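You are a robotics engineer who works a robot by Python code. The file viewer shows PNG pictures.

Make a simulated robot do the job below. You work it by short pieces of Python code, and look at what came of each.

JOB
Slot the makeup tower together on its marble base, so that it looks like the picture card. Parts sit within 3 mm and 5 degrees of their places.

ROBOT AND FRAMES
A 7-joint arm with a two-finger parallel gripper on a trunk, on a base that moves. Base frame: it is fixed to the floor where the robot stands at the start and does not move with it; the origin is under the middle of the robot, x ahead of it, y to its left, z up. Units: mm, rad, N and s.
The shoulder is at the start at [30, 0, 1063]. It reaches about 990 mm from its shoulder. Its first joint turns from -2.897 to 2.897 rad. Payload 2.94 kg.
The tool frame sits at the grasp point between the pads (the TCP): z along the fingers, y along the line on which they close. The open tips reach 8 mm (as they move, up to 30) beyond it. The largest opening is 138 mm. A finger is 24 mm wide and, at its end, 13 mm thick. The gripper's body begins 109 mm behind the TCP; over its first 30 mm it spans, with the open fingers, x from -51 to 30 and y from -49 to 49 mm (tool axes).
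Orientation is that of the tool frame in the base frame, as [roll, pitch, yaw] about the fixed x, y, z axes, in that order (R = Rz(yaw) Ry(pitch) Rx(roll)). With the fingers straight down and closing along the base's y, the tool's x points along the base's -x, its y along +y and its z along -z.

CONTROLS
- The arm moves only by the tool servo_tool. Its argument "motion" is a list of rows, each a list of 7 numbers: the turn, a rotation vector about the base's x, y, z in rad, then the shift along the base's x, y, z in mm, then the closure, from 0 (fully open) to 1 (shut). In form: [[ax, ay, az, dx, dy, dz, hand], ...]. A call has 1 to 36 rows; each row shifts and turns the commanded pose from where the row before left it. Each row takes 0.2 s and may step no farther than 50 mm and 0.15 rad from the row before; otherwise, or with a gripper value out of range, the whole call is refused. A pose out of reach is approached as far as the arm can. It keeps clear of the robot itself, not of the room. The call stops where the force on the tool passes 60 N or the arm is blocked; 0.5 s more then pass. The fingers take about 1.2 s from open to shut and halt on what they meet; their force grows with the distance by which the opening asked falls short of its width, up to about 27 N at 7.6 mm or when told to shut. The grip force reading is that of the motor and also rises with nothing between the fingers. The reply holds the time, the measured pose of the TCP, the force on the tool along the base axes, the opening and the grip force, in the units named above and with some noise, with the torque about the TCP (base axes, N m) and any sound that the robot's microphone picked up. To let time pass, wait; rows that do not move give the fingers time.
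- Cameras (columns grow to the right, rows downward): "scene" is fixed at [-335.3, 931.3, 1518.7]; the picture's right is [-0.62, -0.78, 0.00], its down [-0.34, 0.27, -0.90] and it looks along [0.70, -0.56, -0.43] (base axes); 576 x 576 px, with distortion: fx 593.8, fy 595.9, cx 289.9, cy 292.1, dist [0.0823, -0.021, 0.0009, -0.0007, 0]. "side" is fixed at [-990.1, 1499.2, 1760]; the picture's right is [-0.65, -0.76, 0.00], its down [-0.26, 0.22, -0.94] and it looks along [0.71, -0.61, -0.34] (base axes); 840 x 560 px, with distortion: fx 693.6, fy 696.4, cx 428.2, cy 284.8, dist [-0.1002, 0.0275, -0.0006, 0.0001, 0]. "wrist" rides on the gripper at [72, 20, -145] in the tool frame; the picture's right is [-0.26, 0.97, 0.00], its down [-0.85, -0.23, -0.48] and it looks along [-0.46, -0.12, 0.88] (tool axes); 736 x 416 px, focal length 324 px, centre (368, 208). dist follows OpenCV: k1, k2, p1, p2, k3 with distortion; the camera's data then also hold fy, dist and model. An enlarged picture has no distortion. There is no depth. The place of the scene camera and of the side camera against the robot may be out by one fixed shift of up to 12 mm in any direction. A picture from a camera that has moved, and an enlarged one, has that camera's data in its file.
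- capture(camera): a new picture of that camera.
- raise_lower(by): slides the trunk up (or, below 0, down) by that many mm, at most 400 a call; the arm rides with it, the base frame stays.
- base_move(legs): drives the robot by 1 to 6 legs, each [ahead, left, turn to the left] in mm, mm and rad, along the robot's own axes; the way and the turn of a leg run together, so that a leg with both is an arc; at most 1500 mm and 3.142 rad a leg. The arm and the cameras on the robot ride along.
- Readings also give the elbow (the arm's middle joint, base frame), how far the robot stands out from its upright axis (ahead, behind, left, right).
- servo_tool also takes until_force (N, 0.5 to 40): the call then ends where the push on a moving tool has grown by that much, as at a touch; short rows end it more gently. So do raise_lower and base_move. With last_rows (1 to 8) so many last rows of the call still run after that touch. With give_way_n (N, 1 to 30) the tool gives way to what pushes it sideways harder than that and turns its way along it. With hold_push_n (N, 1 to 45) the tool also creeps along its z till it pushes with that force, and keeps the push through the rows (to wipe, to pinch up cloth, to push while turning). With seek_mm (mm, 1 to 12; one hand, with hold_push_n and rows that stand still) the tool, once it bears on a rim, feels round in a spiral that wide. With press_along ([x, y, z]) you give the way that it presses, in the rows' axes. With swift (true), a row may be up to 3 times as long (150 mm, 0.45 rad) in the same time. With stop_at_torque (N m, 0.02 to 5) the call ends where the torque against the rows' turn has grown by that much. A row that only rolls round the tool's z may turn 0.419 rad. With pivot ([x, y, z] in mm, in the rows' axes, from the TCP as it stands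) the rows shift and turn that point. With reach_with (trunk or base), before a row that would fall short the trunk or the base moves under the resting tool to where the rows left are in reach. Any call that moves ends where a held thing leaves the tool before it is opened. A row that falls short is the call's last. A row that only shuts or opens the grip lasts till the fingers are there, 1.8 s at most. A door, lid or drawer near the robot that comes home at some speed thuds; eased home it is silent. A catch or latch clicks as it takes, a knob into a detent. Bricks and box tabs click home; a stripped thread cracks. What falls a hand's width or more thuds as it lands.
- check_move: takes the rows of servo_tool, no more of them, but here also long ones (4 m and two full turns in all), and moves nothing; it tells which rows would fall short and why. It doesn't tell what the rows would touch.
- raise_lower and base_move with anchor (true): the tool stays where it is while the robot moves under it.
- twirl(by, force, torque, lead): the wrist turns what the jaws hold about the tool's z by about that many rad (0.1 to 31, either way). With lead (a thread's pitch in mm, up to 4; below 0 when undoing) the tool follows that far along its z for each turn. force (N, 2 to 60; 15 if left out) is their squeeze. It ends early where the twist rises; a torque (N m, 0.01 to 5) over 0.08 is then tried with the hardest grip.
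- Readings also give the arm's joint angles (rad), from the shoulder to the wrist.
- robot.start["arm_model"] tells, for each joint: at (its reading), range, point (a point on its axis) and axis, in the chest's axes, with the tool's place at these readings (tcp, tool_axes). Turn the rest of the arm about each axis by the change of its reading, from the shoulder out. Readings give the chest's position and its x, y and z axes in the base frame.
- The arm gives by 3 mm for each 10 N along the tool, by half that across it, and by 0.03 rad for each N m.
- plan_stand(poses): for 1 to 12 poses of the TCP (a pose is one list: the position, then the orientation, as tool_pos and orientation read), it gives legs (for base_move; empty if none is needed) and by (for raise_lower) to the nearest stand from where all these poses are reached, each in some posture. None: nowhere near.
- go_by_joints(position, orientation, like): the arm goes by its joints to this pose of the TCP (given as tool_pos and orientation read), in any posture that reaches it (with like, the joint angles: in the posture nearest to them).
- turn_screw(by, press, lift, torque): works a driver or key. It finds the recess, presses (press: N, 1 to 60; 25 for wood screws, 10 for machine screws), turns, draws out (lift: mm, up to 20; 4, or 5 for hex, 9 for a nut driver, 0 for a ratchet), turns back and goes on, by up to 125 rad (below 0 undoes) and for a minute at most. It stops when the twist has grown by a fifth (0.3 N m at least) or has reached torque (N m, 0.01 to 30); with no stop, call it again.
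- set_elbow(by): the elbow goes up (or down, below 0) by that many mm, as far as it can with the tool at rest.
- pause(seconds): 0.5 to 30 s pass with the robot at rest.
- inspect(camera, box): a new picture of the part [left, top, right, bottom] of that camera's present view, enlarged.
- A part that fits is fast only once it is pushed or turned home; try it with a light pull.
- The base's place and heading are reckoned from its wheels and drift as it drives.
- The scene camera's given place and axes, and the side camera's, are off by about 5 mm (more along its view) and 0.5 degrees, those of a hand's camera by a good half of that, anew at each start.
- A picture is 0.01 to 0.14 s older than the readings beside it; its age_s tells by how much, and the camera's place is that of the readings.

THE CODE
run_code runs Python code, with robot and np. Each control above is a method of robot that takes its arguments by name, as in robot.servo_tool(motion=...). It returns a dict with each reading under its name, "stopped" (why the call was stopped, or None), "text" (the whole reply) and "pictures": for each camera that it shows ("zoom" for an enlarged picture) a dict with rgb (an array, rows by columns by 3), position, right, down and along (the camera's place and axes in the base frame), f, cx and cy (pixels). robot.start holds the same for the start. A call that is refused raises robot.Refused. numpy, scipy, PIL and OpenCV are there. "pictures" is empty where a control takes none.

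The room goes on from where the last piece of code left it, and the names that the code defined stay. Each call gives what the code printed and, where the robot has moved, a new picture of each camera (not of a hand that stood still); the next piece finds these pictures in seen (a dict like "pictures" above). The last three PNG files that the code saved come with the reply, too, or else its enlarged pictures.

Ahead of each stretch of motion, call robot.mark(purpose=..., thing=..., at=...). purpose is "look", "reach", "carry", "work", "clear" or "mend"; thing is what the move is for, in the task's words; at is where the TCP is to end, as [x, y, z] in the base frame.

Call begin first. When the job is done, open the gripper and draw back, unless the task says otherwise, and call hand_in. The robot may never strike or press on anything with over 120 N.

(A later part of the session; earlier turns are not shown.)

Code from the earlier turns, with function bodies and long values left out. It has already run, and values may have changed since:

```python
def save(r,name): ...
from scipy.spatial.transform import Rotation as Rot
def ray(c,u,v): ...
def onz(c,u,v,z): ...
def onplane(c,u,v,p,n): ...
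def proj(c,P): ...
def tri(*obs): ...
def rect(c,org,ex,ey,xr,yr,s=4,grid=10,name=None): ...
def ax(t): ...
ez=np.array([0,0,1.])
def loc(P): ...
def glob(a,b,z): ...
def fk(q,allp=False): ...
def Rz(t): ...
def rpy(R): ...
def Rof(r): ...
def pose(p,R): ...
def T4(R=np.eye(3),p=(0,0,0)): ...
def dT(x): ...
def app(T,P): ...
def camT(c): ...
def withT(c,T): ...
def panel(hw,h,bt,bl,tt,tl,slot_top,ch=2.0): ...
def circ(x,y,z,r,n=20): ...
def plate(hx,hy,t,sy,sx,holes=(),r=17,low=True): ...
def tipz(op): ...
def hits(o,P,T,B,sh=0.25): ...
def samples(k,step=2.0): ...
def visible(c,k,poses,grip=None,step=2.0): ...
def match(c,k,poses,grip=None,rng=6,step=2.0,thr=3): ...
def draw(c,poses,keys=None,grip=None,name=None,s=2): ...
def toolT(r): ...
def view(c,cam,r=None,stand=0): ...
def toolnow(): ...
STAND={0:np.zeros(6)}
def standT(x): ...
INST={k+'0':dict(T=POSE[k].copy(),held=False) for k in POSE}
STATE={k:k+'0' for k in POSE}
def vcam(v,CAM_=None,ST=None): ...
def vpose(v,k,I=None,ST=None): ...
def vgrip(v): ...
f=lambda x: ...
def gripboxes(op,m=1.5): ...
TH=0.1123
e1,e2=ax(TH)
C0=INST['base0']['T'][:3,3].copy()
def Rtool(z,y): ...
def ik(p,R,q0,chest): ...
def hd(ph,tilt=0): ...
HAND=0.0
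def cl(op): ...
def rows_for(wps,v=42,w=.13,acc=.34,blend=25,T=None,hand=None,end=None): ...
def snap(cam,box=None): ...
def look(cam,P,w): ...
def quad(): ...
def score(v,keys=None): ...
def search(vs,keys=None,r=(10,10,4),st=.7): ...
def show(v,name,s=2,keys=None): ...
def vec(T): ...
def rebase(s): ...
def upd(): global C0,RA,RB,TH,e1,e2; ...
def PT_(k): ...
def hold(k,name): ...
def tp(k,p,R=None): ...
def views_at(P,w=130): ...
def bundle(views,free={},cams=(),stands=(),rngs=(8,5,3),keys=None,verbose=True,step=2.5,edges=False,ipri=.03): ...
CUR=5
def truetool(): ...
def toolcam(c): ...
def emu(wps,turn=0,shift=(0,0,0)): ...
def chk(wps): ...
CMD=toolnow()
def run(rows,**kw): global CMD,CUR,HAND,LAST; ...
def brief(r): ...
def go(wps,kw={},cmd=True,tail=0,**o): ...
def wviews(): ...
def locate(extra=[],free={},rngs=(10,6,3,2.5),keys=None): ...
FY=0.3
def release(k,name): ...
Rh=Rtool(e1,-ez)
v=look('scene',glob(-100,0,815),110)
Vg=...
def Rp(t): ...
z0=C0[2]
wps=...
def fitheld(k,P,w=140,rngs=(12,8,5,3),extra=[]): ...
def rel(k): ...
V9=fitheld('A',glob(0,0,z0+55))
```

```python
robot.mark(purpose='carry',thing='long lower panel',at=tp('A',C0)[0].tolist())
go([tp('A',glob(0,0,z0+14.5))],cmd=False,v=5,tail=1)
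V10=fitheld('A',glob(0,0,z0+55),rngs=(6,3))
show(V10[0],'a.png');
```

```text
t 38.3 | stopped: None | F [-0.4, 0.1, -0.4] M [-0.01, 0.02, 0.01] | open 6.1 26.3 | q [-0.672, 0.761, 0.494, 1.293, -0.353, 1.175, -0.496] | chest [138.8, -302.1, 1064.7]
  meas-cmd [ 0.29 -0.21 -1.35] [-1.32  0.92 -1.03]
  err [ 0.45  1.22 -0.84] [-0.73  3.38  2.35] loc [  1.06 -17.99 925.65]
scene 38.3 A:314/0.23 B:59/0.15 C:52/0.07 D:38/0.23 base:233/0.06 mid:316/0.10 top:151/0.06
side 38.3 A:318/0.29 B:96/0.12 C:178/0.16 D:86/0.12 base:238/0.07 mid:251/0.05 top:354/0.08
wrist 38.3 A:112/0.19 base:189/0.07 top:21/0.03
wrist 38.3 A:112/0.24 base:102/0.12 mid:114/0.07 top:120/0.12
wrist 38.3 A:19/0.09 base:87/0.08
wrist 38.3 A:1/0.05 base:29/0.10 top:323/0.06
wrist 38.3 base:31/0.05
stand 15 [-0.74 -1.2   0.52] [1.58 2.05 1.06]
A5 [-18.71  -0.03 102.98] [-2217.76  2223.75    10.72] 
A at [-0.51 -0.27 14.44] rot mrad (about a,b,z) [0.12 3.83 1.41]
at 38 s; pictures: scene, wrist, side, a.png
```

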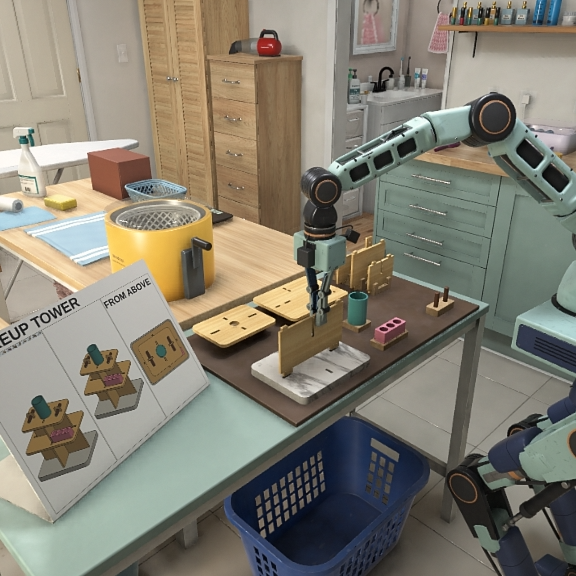

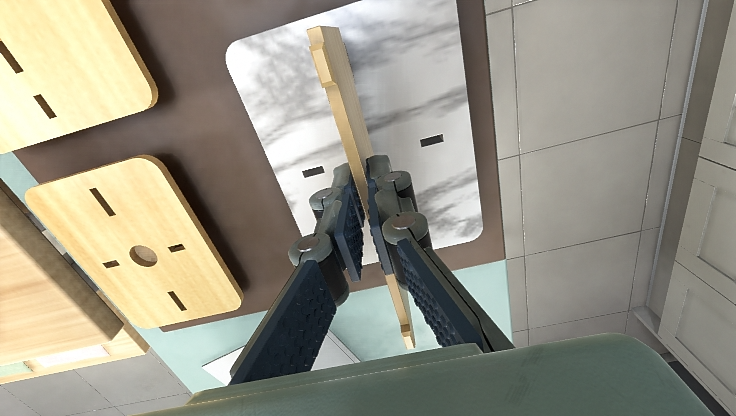

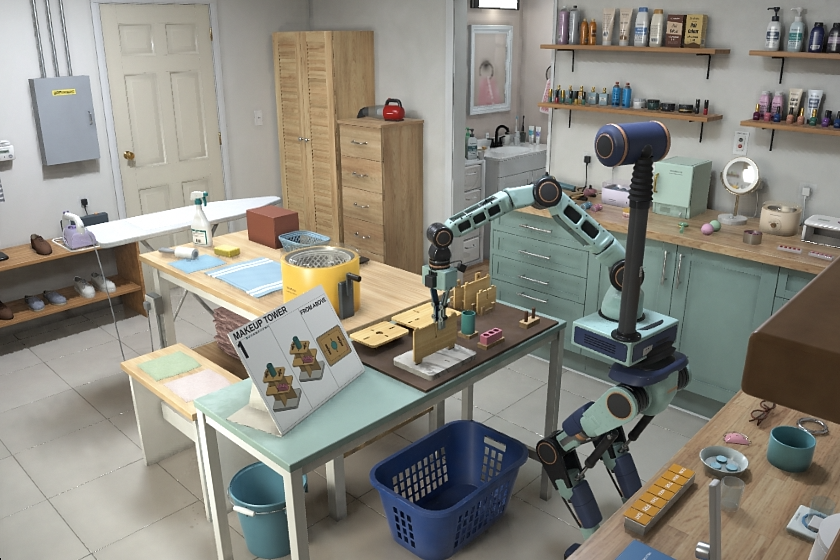

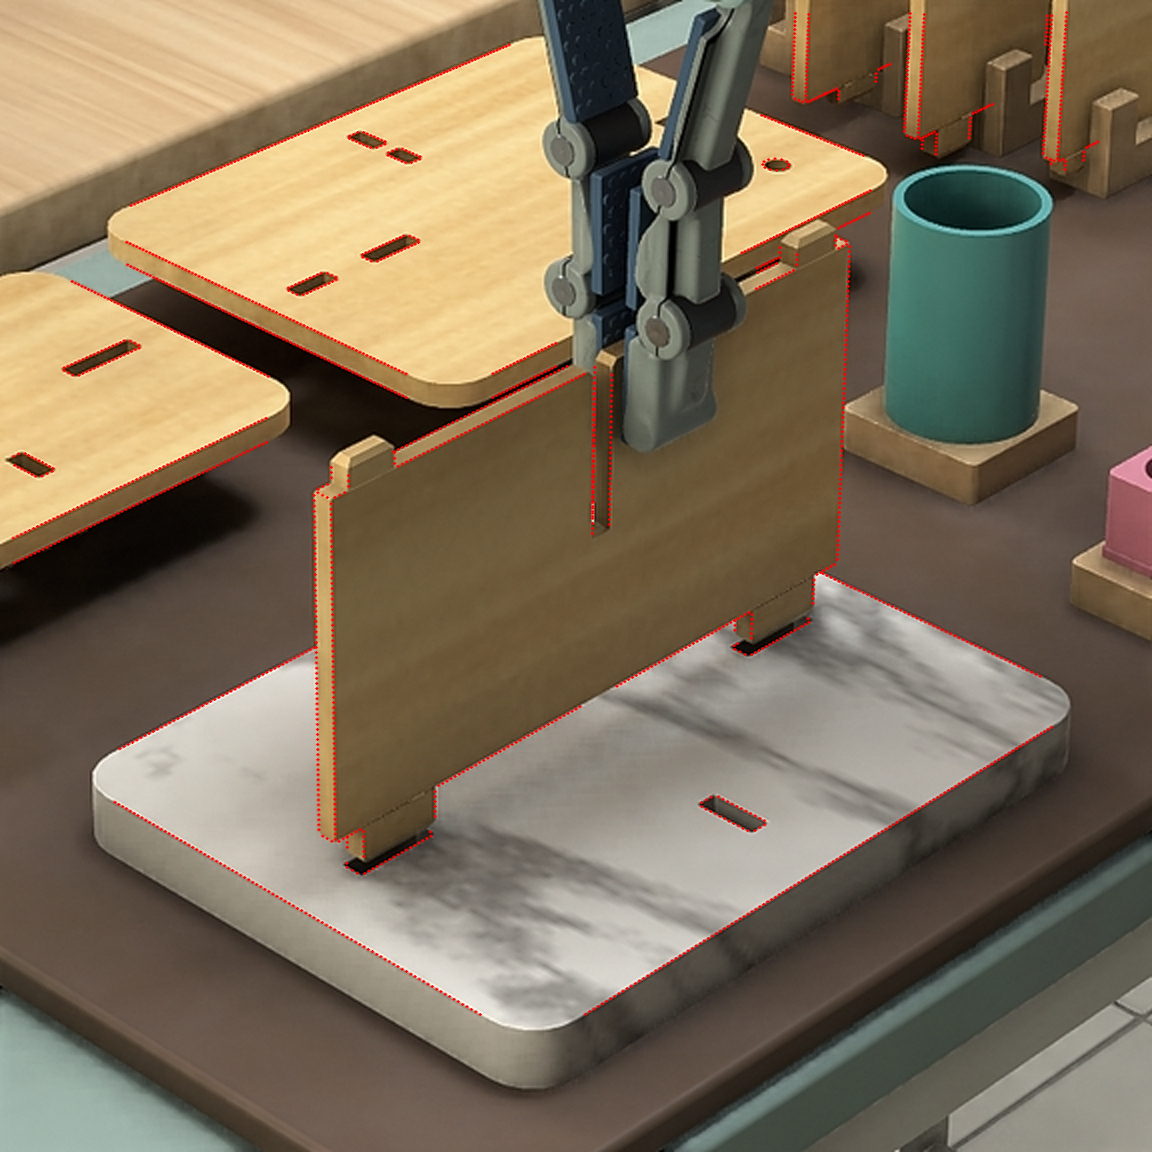

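```python
robot.mark(purpose='work',thing='long lower panel',at=tp('A',C0)[0].tolist())
def push(d,n,f,first=(0,0,0),dirn=(0,0,-1),**kw):
    rows=[[0,0,0,*map(float,np.array(dirn)*d+(np.array(first) if i==0 else 0)),HAND] for i in range(n)]
    r=run(rows,until_force=f,**kw);print('tool',loc(truetool()[:3,3]));return r
r=push(2.5,9,20,first=.4*e1+.2*e2)
V11=fitheld('A',glob(0,0,z0+55),rngs=(8,5,3))
show(V11[0],'a.png');
```

```text
t 40.3 | stopped: None | F [0.7, -2.3, 15.9] M [-0.16, 0.0, 0.02] | open 6.1 26.0 | q [-0.677, 0.78, 0.485, 1.304, -0.361, 1.145, -0.49] | chest [138.3, -302.7, 1063.8]
  meas-cmd [ 0.98 -1.59  7.95] [ 2.46 -0.85  0.28]
tool [  1.29 -20.64 913.24]
scene 40.3 A:249/0.20 B:59/0.18 C:51/0.07 D:27/0.28 base:215/0.06 mid:322/0.09 top:151/0.06
side 40.3 A:250/0.20 B:96/0.11 C:178/0.16 D:71/0.11 base:217/0.07 mid:293/0.06 top:354/0.08
wrist 40.3 A:79/0.29 base:184/0.08 top:7/0.03
wrist 40.3 A:79/0.35 base:101/0.10 mid:97/0.07 top:107/0.10
wrist 40.3 A:2/0.50 base:83/0.08
wrist 40.3 base:32/0.09 top:340/0.07
wrist 40.3 base:32/0.07
stand 16 [-0.97 -0.45 -0.  ] [-0.84  1.38 -0.45]
A5 [-18.73   0.69 103.25] [ 2213.84 -2220.94     1.59] 
A at [ 0.06 -0.32 -0.05] rot mrad (about a,b,z) [ 2.03 11.5   1.74]
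at 40 s; pictures: scene, wrist, side, a.png
```

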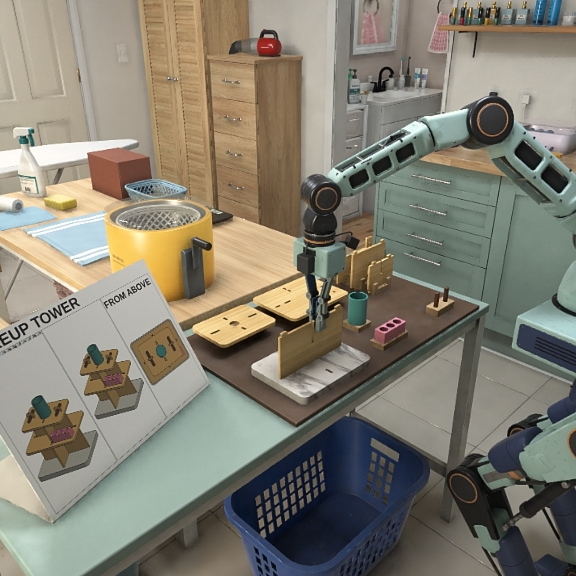

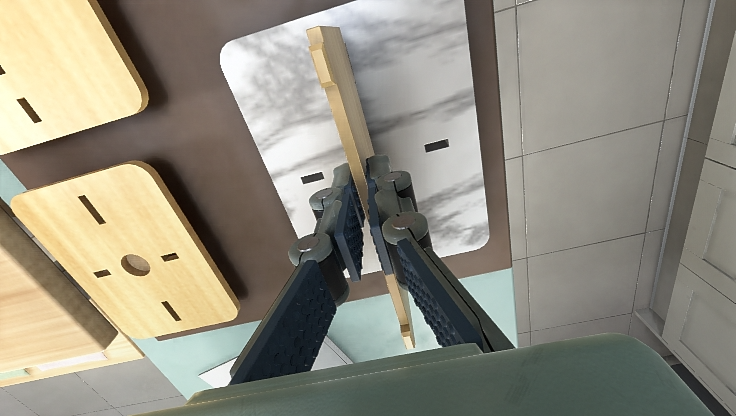

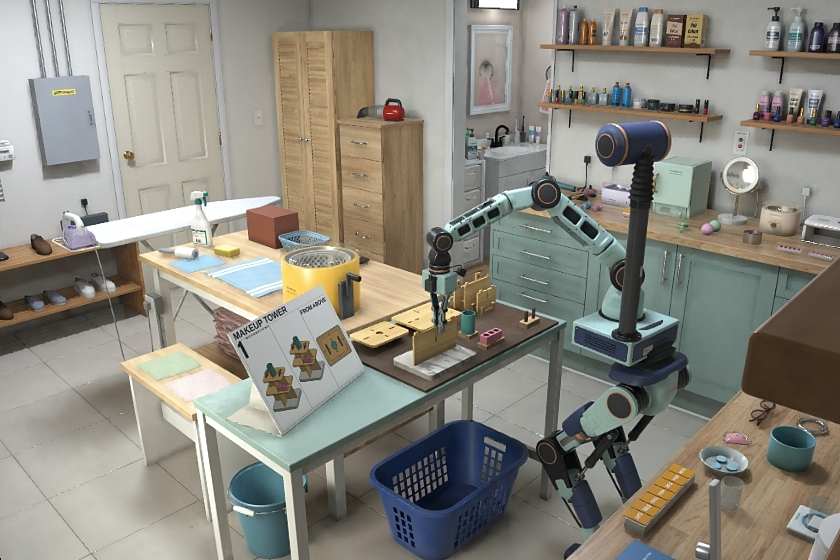

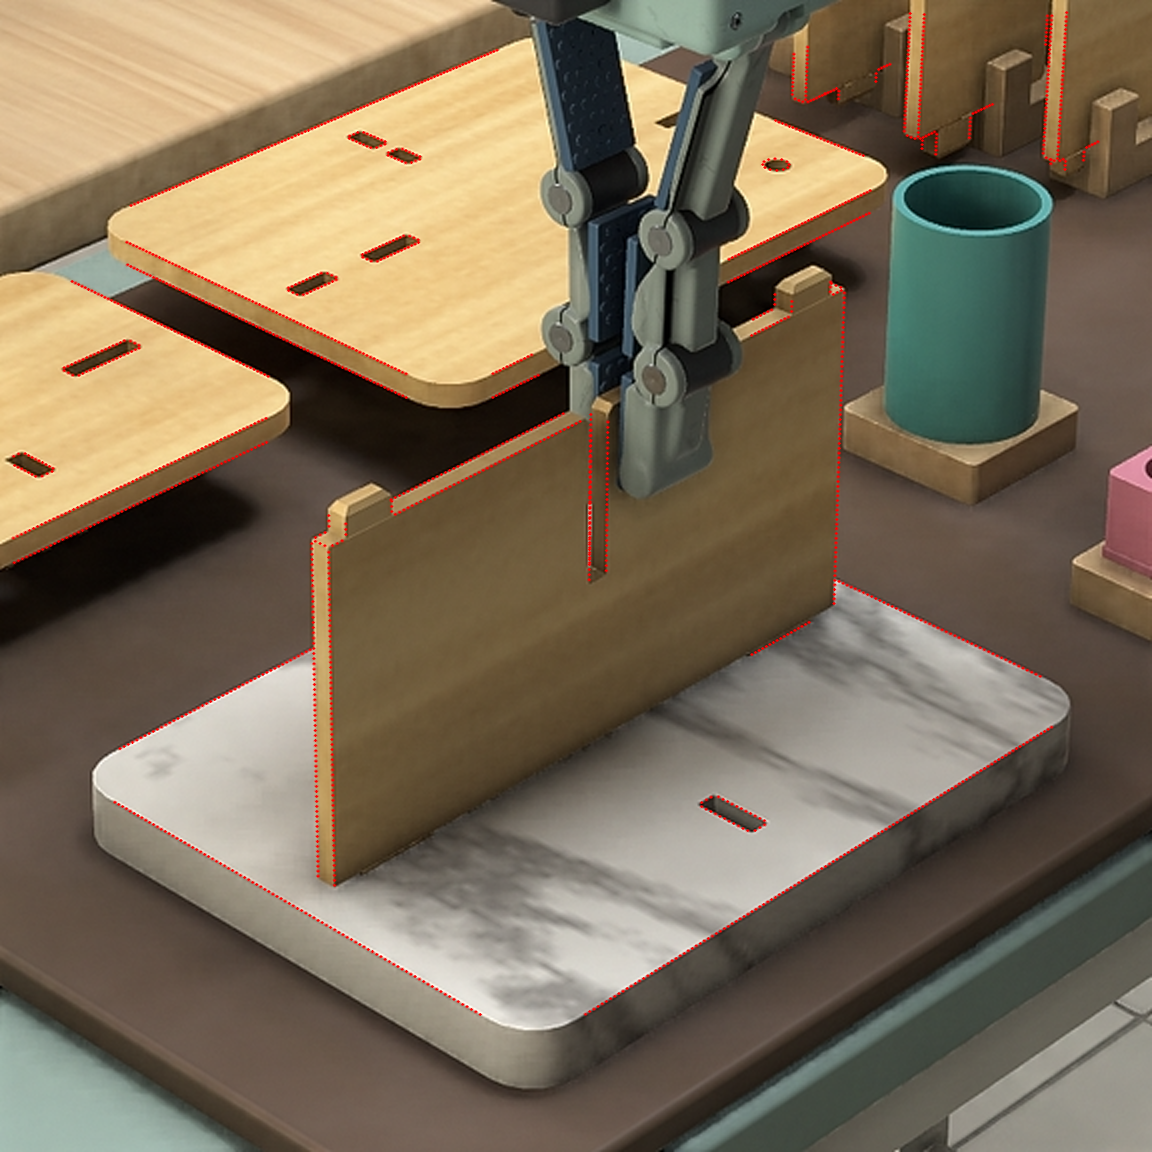

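```python
r=run([[0,0,0,0,0,4,1],[0,0,0,0,0,3.5,1],[0,0,0,0,0,2,1],[0,0,0,0,0,1,1],[0,0,0,0,0,0,1],[0,0,0,0,0,0,1]],)
V12=fitheld('A',glob(0,0,z0+55),rngs=(8,5,3))
```

```text
t 41.6 | stopped: None | F [0.5, -0.2, -0.4] M [0.0, 0.01, 0.01] | open 6.1 26.3 | q [-0.675, 0.775, 0.487, 1.306, -0.358, 1.15, -0.492] | chest [138.3, -302.1, 1063.9]
   mean force : [0.42, 0.64, -0.84]
  meas-cmd [ 1.14 -0.99 -0.49] [-0.82 -0.71 -2.13]
scene 41.6 A:301/0.21 B:59/0.17 C:52/0.07 D:29/0.24 base:204/0.05 mid:325/0.09 top:151/0.05
side 41.6 A:302/0.28 B:96/0.12 C:178/0.16 D:72/0.12 base:209/0.07 mid:294/0.05 top:354/0.08
wrist 41.6 A:104/0.18 base:175/0.07 top:9/0.04
wrist 41.6 A:104/0.24 base:92/0.11 mid:97/0.09 top:110/0.11
wrist 41.6 A:20/0.08 base:83/0.07
wrist 41.6 base:30/0.08 top:338/0.07
wrist 41.6 base:31/0.05
stand 17 [-1.01 -0.32 -0.7 ] [0.71 3.11 2.46]
A5 [-18.7    0.51 102.9 ] [ 2215.09 -2221.92    -3.17] 
A at [-0.24 -0.13  2.09] rot mrad (about a,b,z) [-0.51 10.3   2.12]
at 42 s; pictures: scene, wrist, side, 320_zoom.png, 322_zoom.png, 324_zoom.png
```

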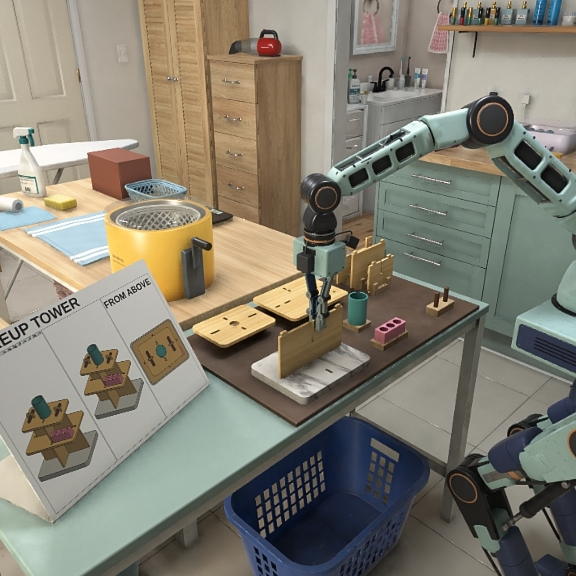

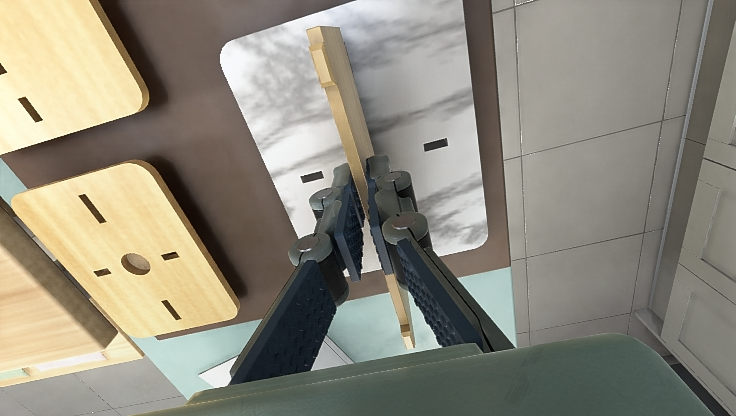

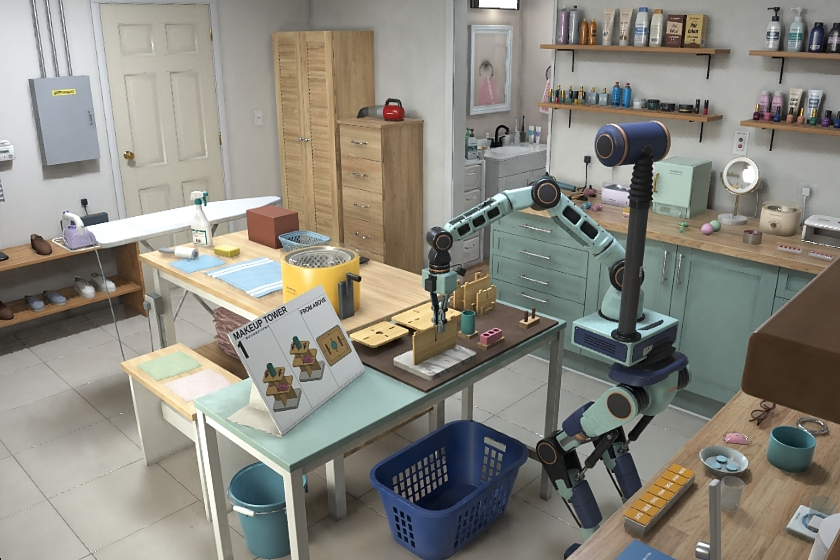

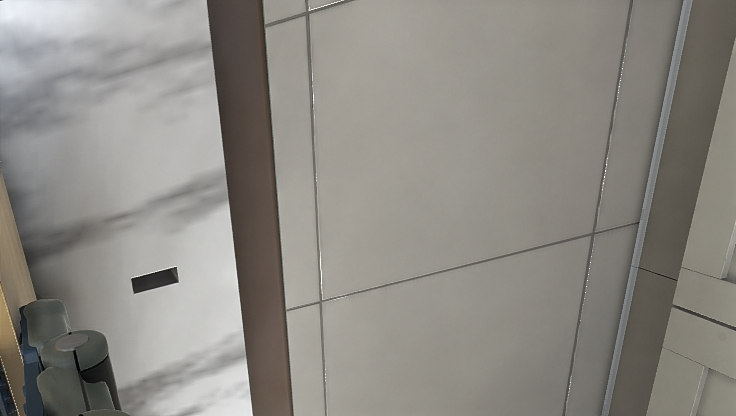

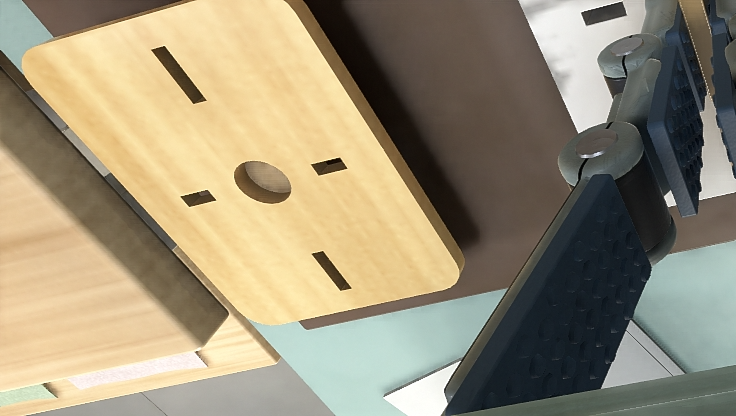

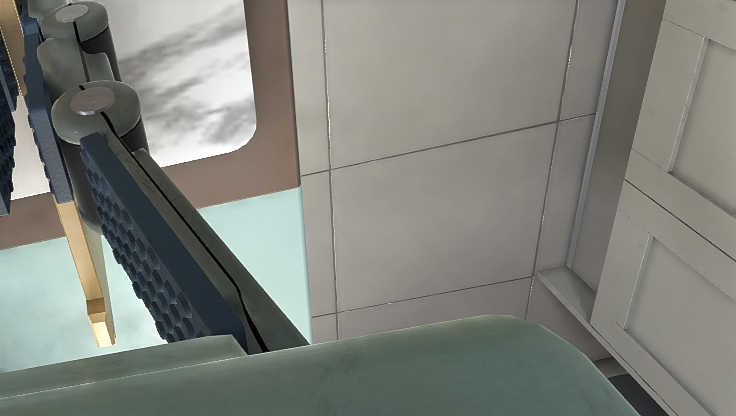

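```python
r=push(2.5,7,28,first=-1.0*e1)
d=(toolnow()[2,3]-CMD[2,3]);print(d)
v=look('scene',glob(0,40,z0+10),96);show(v,'a.png',keys=['base']);
```

```text
t 43.8 | stopped: stopped in row 7: the force on the tool changed by as much as was asked; the commanded pose now lies on the row's line, as far along as the tool got | F [-0.5, -0.2, 3.8] M [0.05, -0.04, -0.01] | open 6.1 26.7 | q [-0.675, 0.775, 0.485, 1.309, -0.358, 1.141, -0.492] | chest [138.0, -302.4, 1063.7]
tool [  0.4  -16.51 912.63]
0.0
at 44 s; pictures: scene, wrist, side, a.png
```

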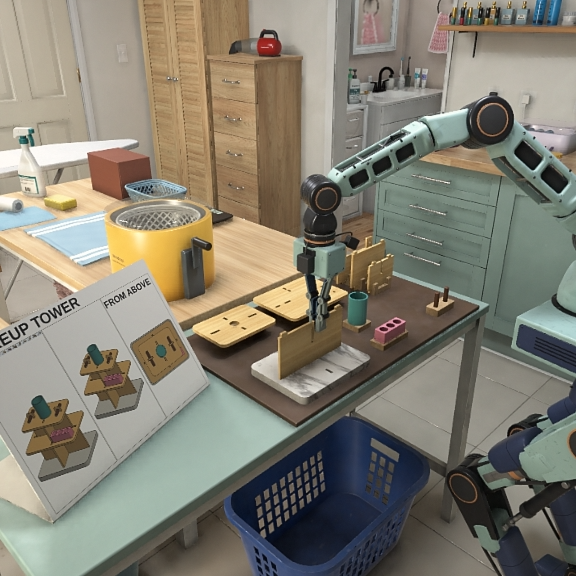

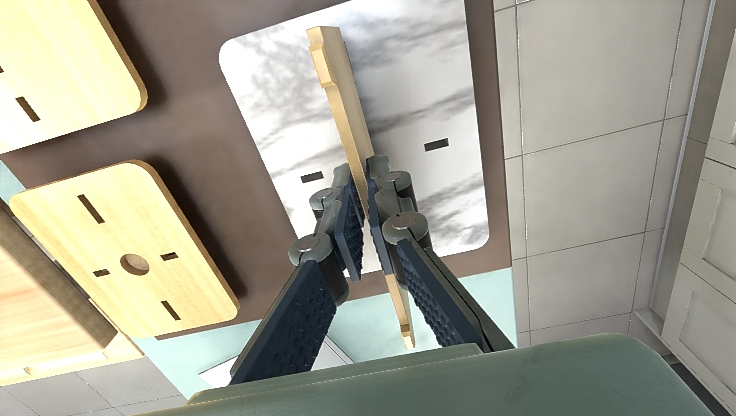

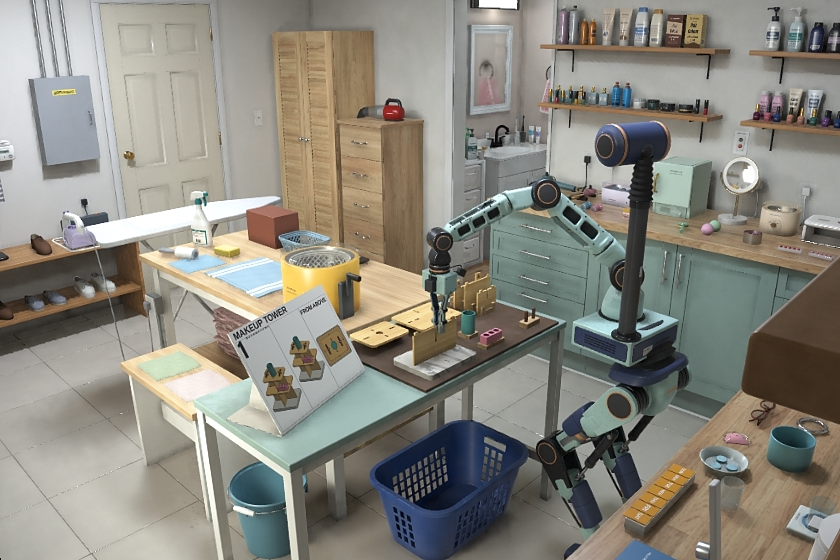

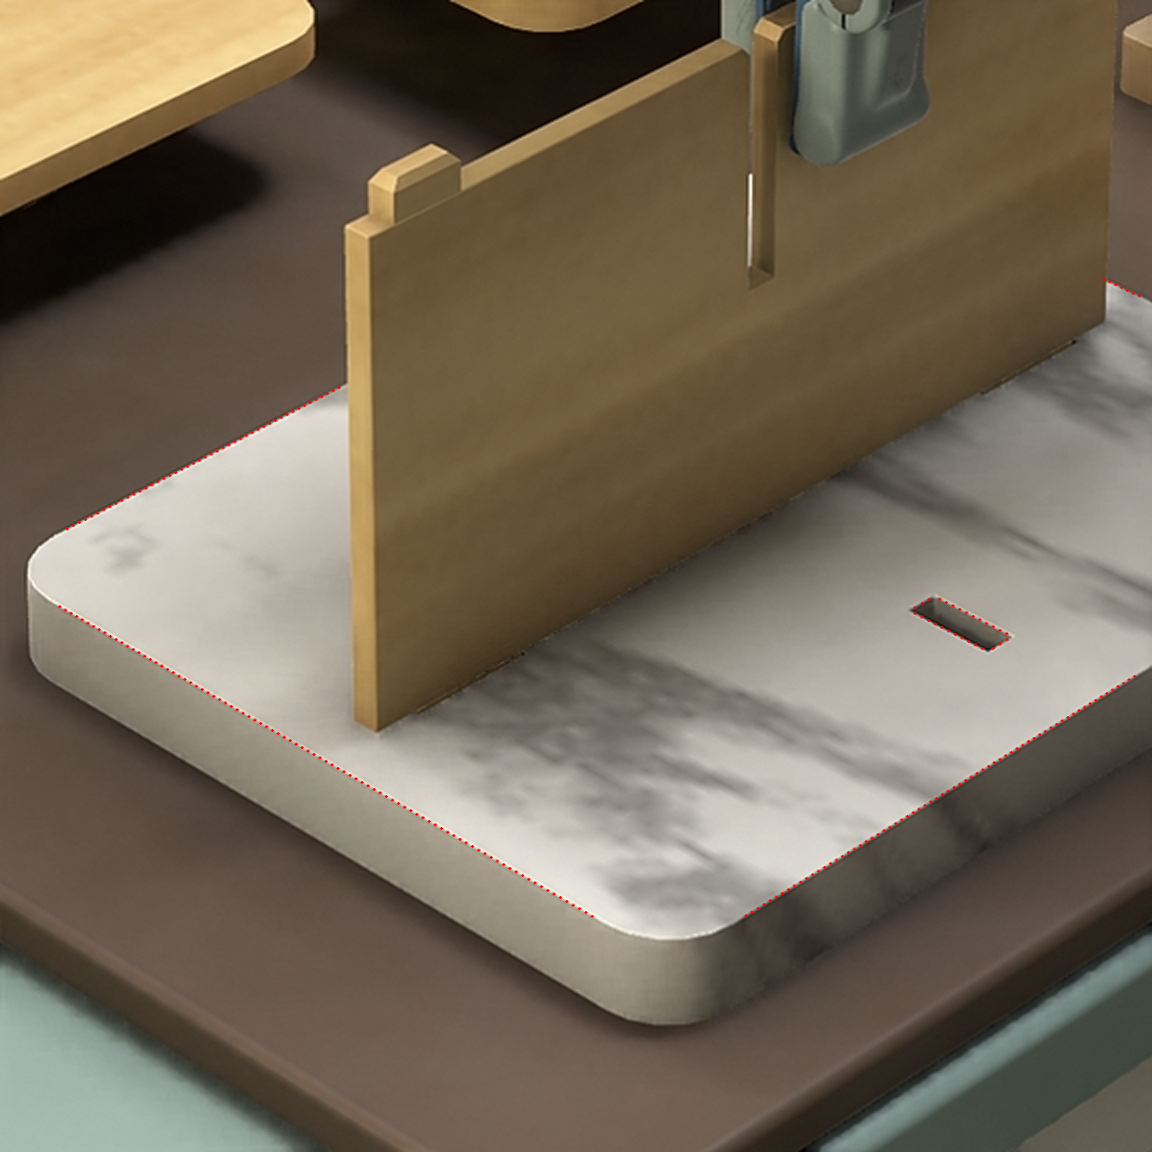

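```python
r=run([[0,0,0,0,0,2,1],[0,0,0,0,0,1.7,1],[0,0,0,0,0,0,1],[0,0,0,0,0,0,1]])
V12=fitheld('A',glob(0,0,z0+55),rngs=(8,5,3))
show(V12[0],'a.png',s=1);
```

```text
t 44.6 | stopped: None | F [0.6, 1.3, -0.8] M [0.08, -0.11, 0.04] | open 6.1 26.3 | q [-0.675, 0.768, 0.485, 1.316, -0.358, 1.141, -0.49] | chest [138.4, -302.0, 1063.9]
   mean force : [0.86, 0.34, -1.71]
  meas-cmd [-1.03 -3.18 -3.82] [-3.25 -2.08 -0.89]
scene 44.6 A:301/0.24 B:59/0.16 C:52/0.08 D:26/0.31 base:204/0.06 mid:323/0.09 top:151/0.05
side 44.6 A:301/0.30 B:96/0.12 C:178/0.15 D:71/0.13 base:208/0.07 mid:292/0.06 top:354/0.08
wrist 44.6 A:106/0.17 base:176/0.07 top:7/0.04
wrist 44.6 A:106/0.26 base:93/0.09 mid:98/0.09 top:110/0.11
wrist 44.6 A:19/0.10 base:83/0.07
wrist 44.6 A:1/0.28 base:34/0.07 top:338/0.08
wrist 44.6 base:31/0.06
stand 19 [-0.25 -0.29  0.64] [0.61 2.11 1.64]
A5 [-18.62  -0.32 102.84] [-2215.9   2222.7     16.25] 
A at [-0.36 -0.33  1.88] rot mrad (about a,b,z) [ 0.41 -3.84  2.23]
at 45 s; pictures: scene, wrist, side, a.png
```

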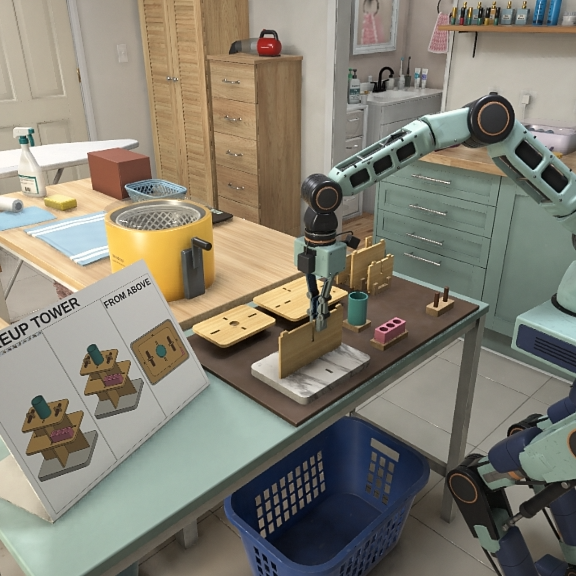

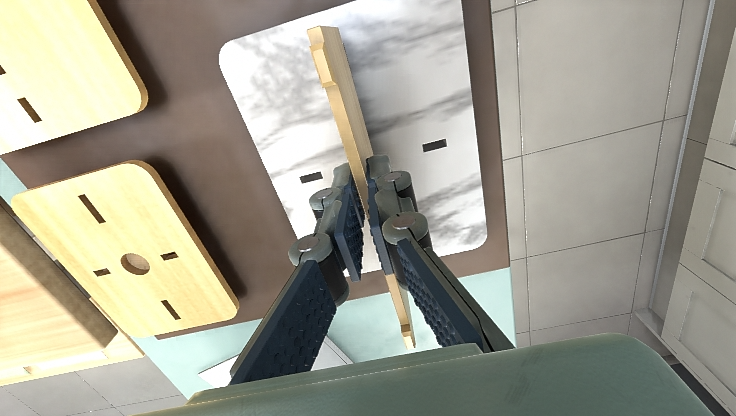

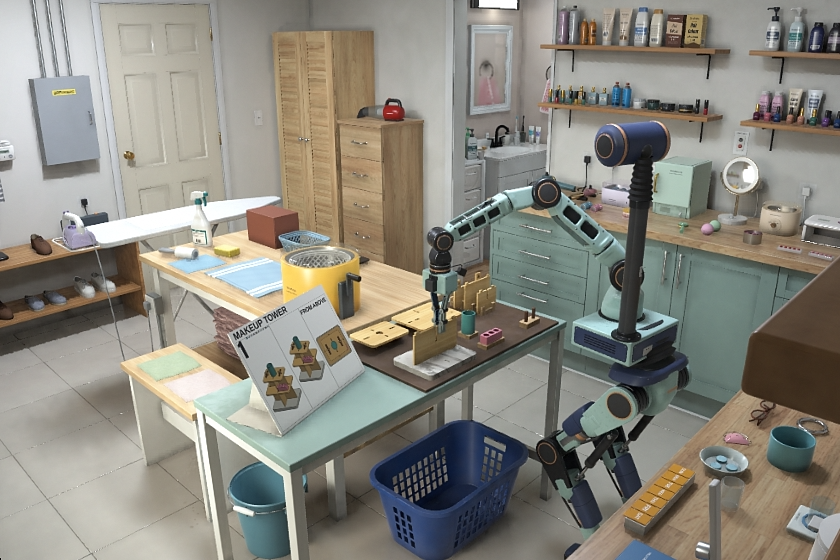

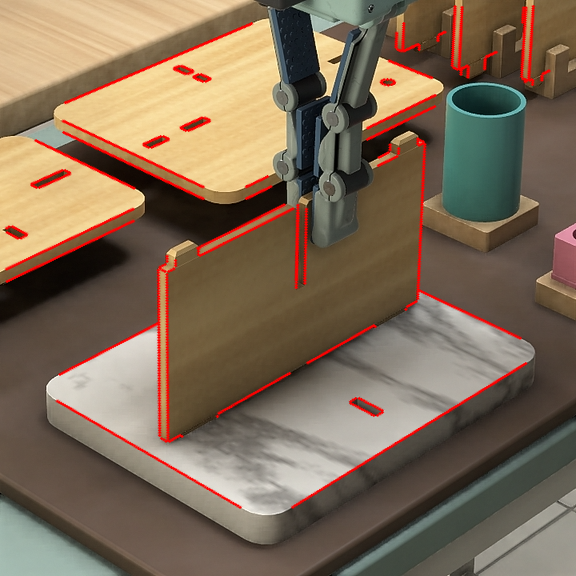

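```python
CMD=toolnow()
run([[0,0,0,0,0,-1.7,1],[0,0,0,0,0,-1.5,1]])
robot.mark(purpose='clear',thing='long lower panel',at=glob(0,-19,960).tolist())
run([[0,0,0,0,0,0,cl(26)]])
INST['A6']=dict(T=T4(Rz(TH),C0),held=False);STATE['A']='A6'
TB=PT_('B');Rg=Rtool(-ez,-TB[:3,0]);pg=app(TB,[0,-22,98.5])-FY*Rg[:,1]
robot.mark(purpose='reach',thing='short lower panel',at=pg.tolist())
T=truetool()
go([(T[:3,3]+[0,0,62],),(pg+[0,0,78],Rg),(pg+[0,0,42],Rg)],blend=20,end=.22)
V13=locate([look('scene',glob(0,0,z0+55),140)],free={'A6':(0,4)});rel('A')
show(V13[0],'a.png',s=1);show(V13[2],'b.png');
```

```text
t 45.2 | stopped: None | F [0.4, 0.4, 0.8] M [0.0, -0.05, 0.02] | open 6.1 25.8 | q [-0.675, 0.773, 0.485, 1.314, -0.358, 1.14, -0.49] | chest [138.1, -302.3, 1063.9]
  meas-cmd [-0.29  1.18  2.42] [ 0.59  2.12 -0.26]
t 45.9 | stopped: None | F [-0.6, 0.5, 0.1] M [-0.01, 0.03, -0.01] | open 25.8 0.1 | q [-0.675, 0.773, 0.485, 1.316, -0.358, 1.136, -0.489] | chest [138.2, -302.2, 1063.9]
   mean force : [0.16, -0.11, 0.46]
  meas-cmd [0.28 1.69 0.67] [-0.1   2.1   0.21]
t 49.7 | stopped: None | F [0.3, 0.1, -0.6] M [-0.04, 0.02, 0.03] | open 25.8 0.1 | q [0.115, 0.649, 0.408, 1.388, -0.26, 1.161, -1.36] | chest [138.2, -302.2, 1063.9]
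  meas-cmd [0.65 0.29 1.49] [3.09 5.73 2.33]
  err [1.39 0.65 0.76] [3.09 5.73 2.33] loc [ 180.88 -444.9   948.77]
wrist 49.7 B:173/0.52 D:137/0.57
wrist 49.7 B:84/0.40 C:133/0.49
wrist 49.7 B:13/0.35 D:40/0.51 mid:34/0.36
wrist 49.7 B:31/0.21 C:13/0.94 mid:62/0.41
scene 49.7 A:293/0.23 B:59/0.16 C:52/0.07 D:38/0.27 base:204/0.06 mid:496/0.07 top:151/0.05
stand 22 [ 0.36  1.37 -1.16] [-5.58 -0.78 -4.25]
A6 [499.56 205.02 809.11] [ -0.38   6.73 114.12] [ -1.09   0.   809.11]
tool loc [ 180.11 -443.31  948.69]
A at [-1.09  0.    0.  ] rot mrad (about a,b,z) [0.   6.74 0.  ]
at 50 s; pictures: scene, wrist, side, a.png, b.png
```

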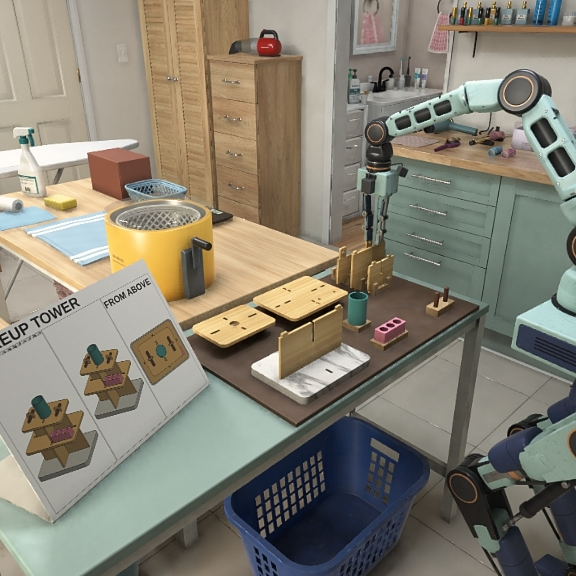

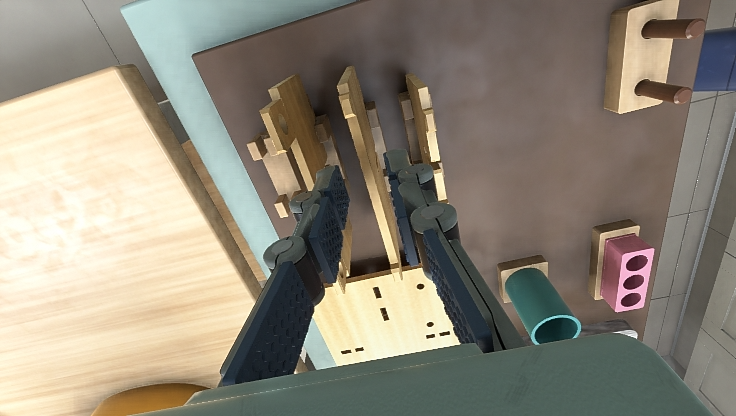

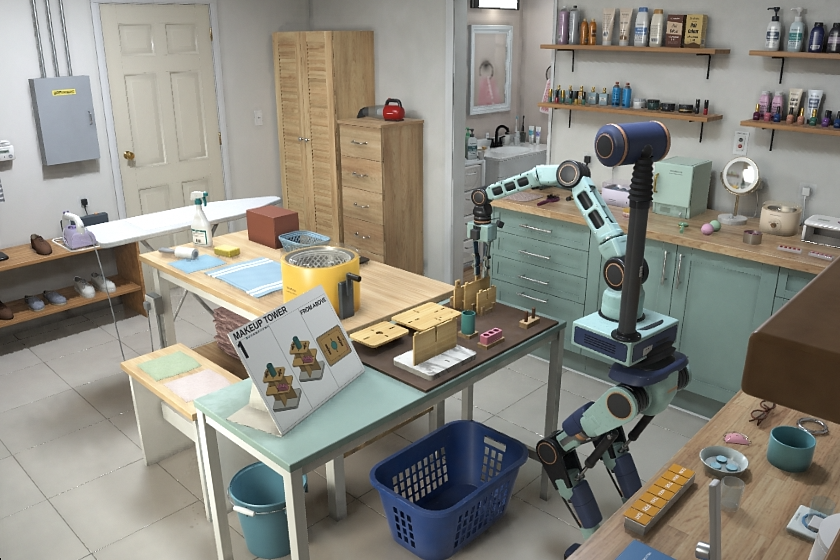

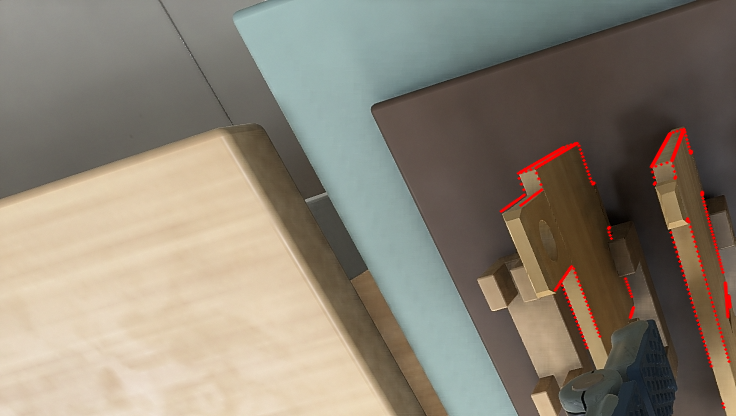

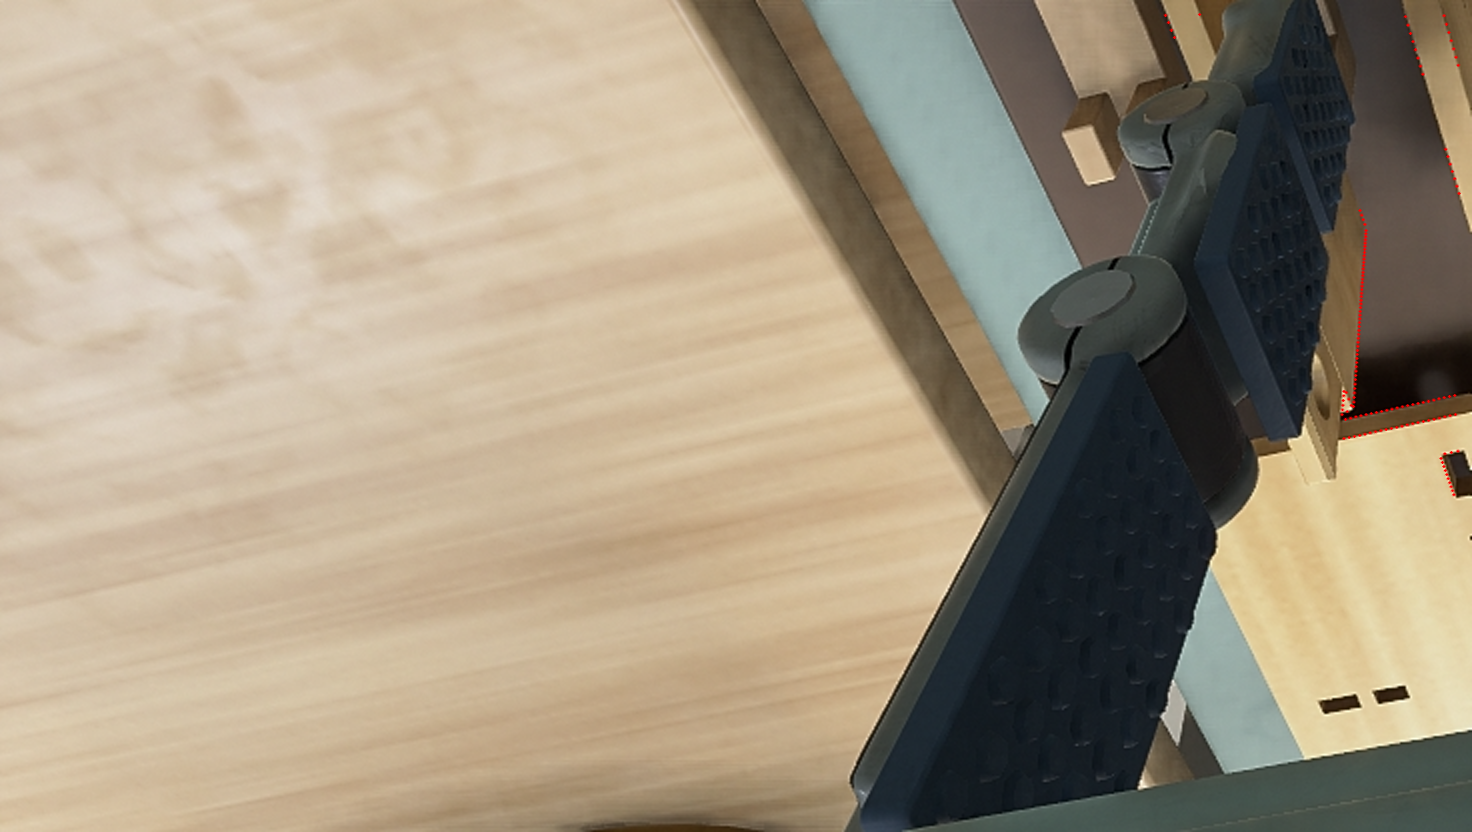

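```python
Vsm=[snap('wrist',[480,205,736,350]),snap('wrist',[520,0,736,122])]
TB=PT_('B');Rg=Rtool(-ez,-TB[:3,0]);pg=app(TB,[0,-22,98.5])-FY*Rg[:,1]
go([(pg,Rg,cl(17))],v=20,cmd=False,end=.25)
r=run([[0,0,0,0,0,0,1.0]])
def hold(k,name):
    INST[name]=dict(T=np.linalg.inv(truetool())@PT_(k),held=True);STATE[k]=name
hold('B','B1');print(INST['B1']['T'])
assert 5<r['opening']<7.5
Tb=INST['B1']['T'];Tb[1,3]=0.2;Tb[:3,:3]=np.round(Tb[:3,:3])
RQ=Rz(TH-np.pi/2)
robot.mark(purpose='carry',thing='short lower panel',at=tp('B',C0,RQ)[0].tolist())
T=truetool()
r=go([(T[:3,3]+[0,0,135],),tp('B',glob(0,0,z0+140),RQ),tp('B',glob(0,0,z0+107),RQ)],v=38,blend=16,acc=.28,end=.2)
if not r['stopped']:
    V14=fitheld('B',glob(0,0,z0+105),w=170)
    bundle(V14,{'A6':range(6),'B1':range(6)},stands=(CUR,),rngs=(6,3));rel('A');rel('B')
    show(V14[0],'a.png');show(V14[2],'b.png')
```

```text
t 51.4 | stopped: None | F [0.4, 0.5, 0.0] M [0.0, 0.0, 0.02] | open 17.7 0.1 | q [0.108, 0.689, 0.389, 1.449, -0.284, 1.056, -1.34] | chest [138.2, -302.2, 1063.9]
  meas-cmd [-0.73 -0.16  1.14] [-6.86  1.35 -1.59]
  err [-1.36 -0.69 -0.33] [-9.95 -4.37 -3.89] loc [ 178.   -445.92  905.68]
t 52.1 | stopped: None | F [-0.5, 0.2, -0.5] M [-0.02, 0.0, 0.0] | open 6.3 26.1 | q [0.108, 0.691, 0.389, 1.449, -0.286, 1.056, -1.34] | chest [138.2, -302.2, 1063.9]
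   mean force : [0.12, -0.05, -0.17]
  meas-cmd [-0.68 -0.31  0.91] [-7.19  1.7  -1.61]
[[ -0.    -1.     0.01 -23.74]
 [ -1.     0.    -0.    -0.94]
 [  0.    -0.01  -1.    97.7 ]
 [  0.     0.     0.     1.  ]]
t 56.8 | stopped: None | F [0.3, -0.3, -1.4] M [-0.01, 0.02, 0.0] | open 6.3 25.9 | q [-0.864, 0.641, 0.265, 1.176, -0.159, 1.332, 0.995] | chest [138.3, -302.1, 1063.9]
  meas-cmd [-0.27  0.7   0.3 ] [9.88 4.85 5.75]
  err [ 1.44  2.37 -2.25] [ 5.11 -1.54  5.7 ] loc [ -22.04    1.99 1011.56]
scene 56.8 A:237/0.29 B:278/0.25 C:165/0.10 D:235/0.12 base:204/0.09 mid:220/0.12 top:220/0.13
side 56.8 A:239/0.20 B:278/0.23 C:177/0.10 D:228/0.14 base:206/0.13 mid:245/0.07 top:363/0.06
wrist 56.8 A:168/0.49 B:121/0.20 base:195/0.18
wrist 56.8 A:78/0.37 B:121/0.15 base:105/0.20
wrist 56.8 A:100/0.58 B:17/0.30 base:106/0.17
wrist 56.8 A:44/0.21 B:2/0.01 C:177/0.18 D:130/0.12 base:10/0.21 mid:205/0.15 top:18/0.13
wrist 56.8 base:25/0.09 mid:15/0.12 top:111/0.12
stand 25 [-0.44 -1.2   0.34] [ 1.25 -1.64 -1.5 ]
B1 [-22.35  -0.04  98.16] [-2196.82  2226.71     5.72] 
B at [ -1.27  -0.55 107.16] rot mrad (about a,b,z) [ -0.62 -10.93  21.9 ]
scene 56.8 A:237/0.19 B:277/0.25 C:165/0.10 D:235/0.12 base:204/0.09 mid:221/0.12 top:220/0.13
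side 56.8 A:239/0.19 B:279/0.24 C:177/0.10 D:228/0.14 base:207/0.13 mid:245/0.07 top:363/0.06
wrist 56.8 A:168/0.20 B:121/0.17 base:195/0.07
wrist 56.8 A:78/0.11 B:121/0.15 base:105/0.08
wrist 56.8 A:100/0.28 B:17/0.29 base:106/0.09
wrist 56.8 A:44/0.13 B:2/0.06 C:177/0.15 D:130/0.13 base:10/0.02 mid:205/0.16 top:17/0.24
wrist 56.8 base:25/0.05 mid:15/0.14 top:112/0.09
stand 25 [-0.3  -1.33  0.27] [ 1.82 -0.25 -1.41]
A6 [500.62 204.69 808.97] [  0.86  -0.19 114.96] [ -0.07  -0.45 808.97]
B1 [-22.37  -0.08  98.52] [-2197.27  2226.31     5.39] 
A at [-0.07 -0.45 -0.14] rot mrad (about a,b,z) [ 0.85 -0.24  0.84]
B at [ -1.06  -0.78 106.99] rot mrad (about a,b,z) [ 0.29 -9.75 21.61]
at 57 s; pictures: scene, wrist, side, a.png, b.png
```

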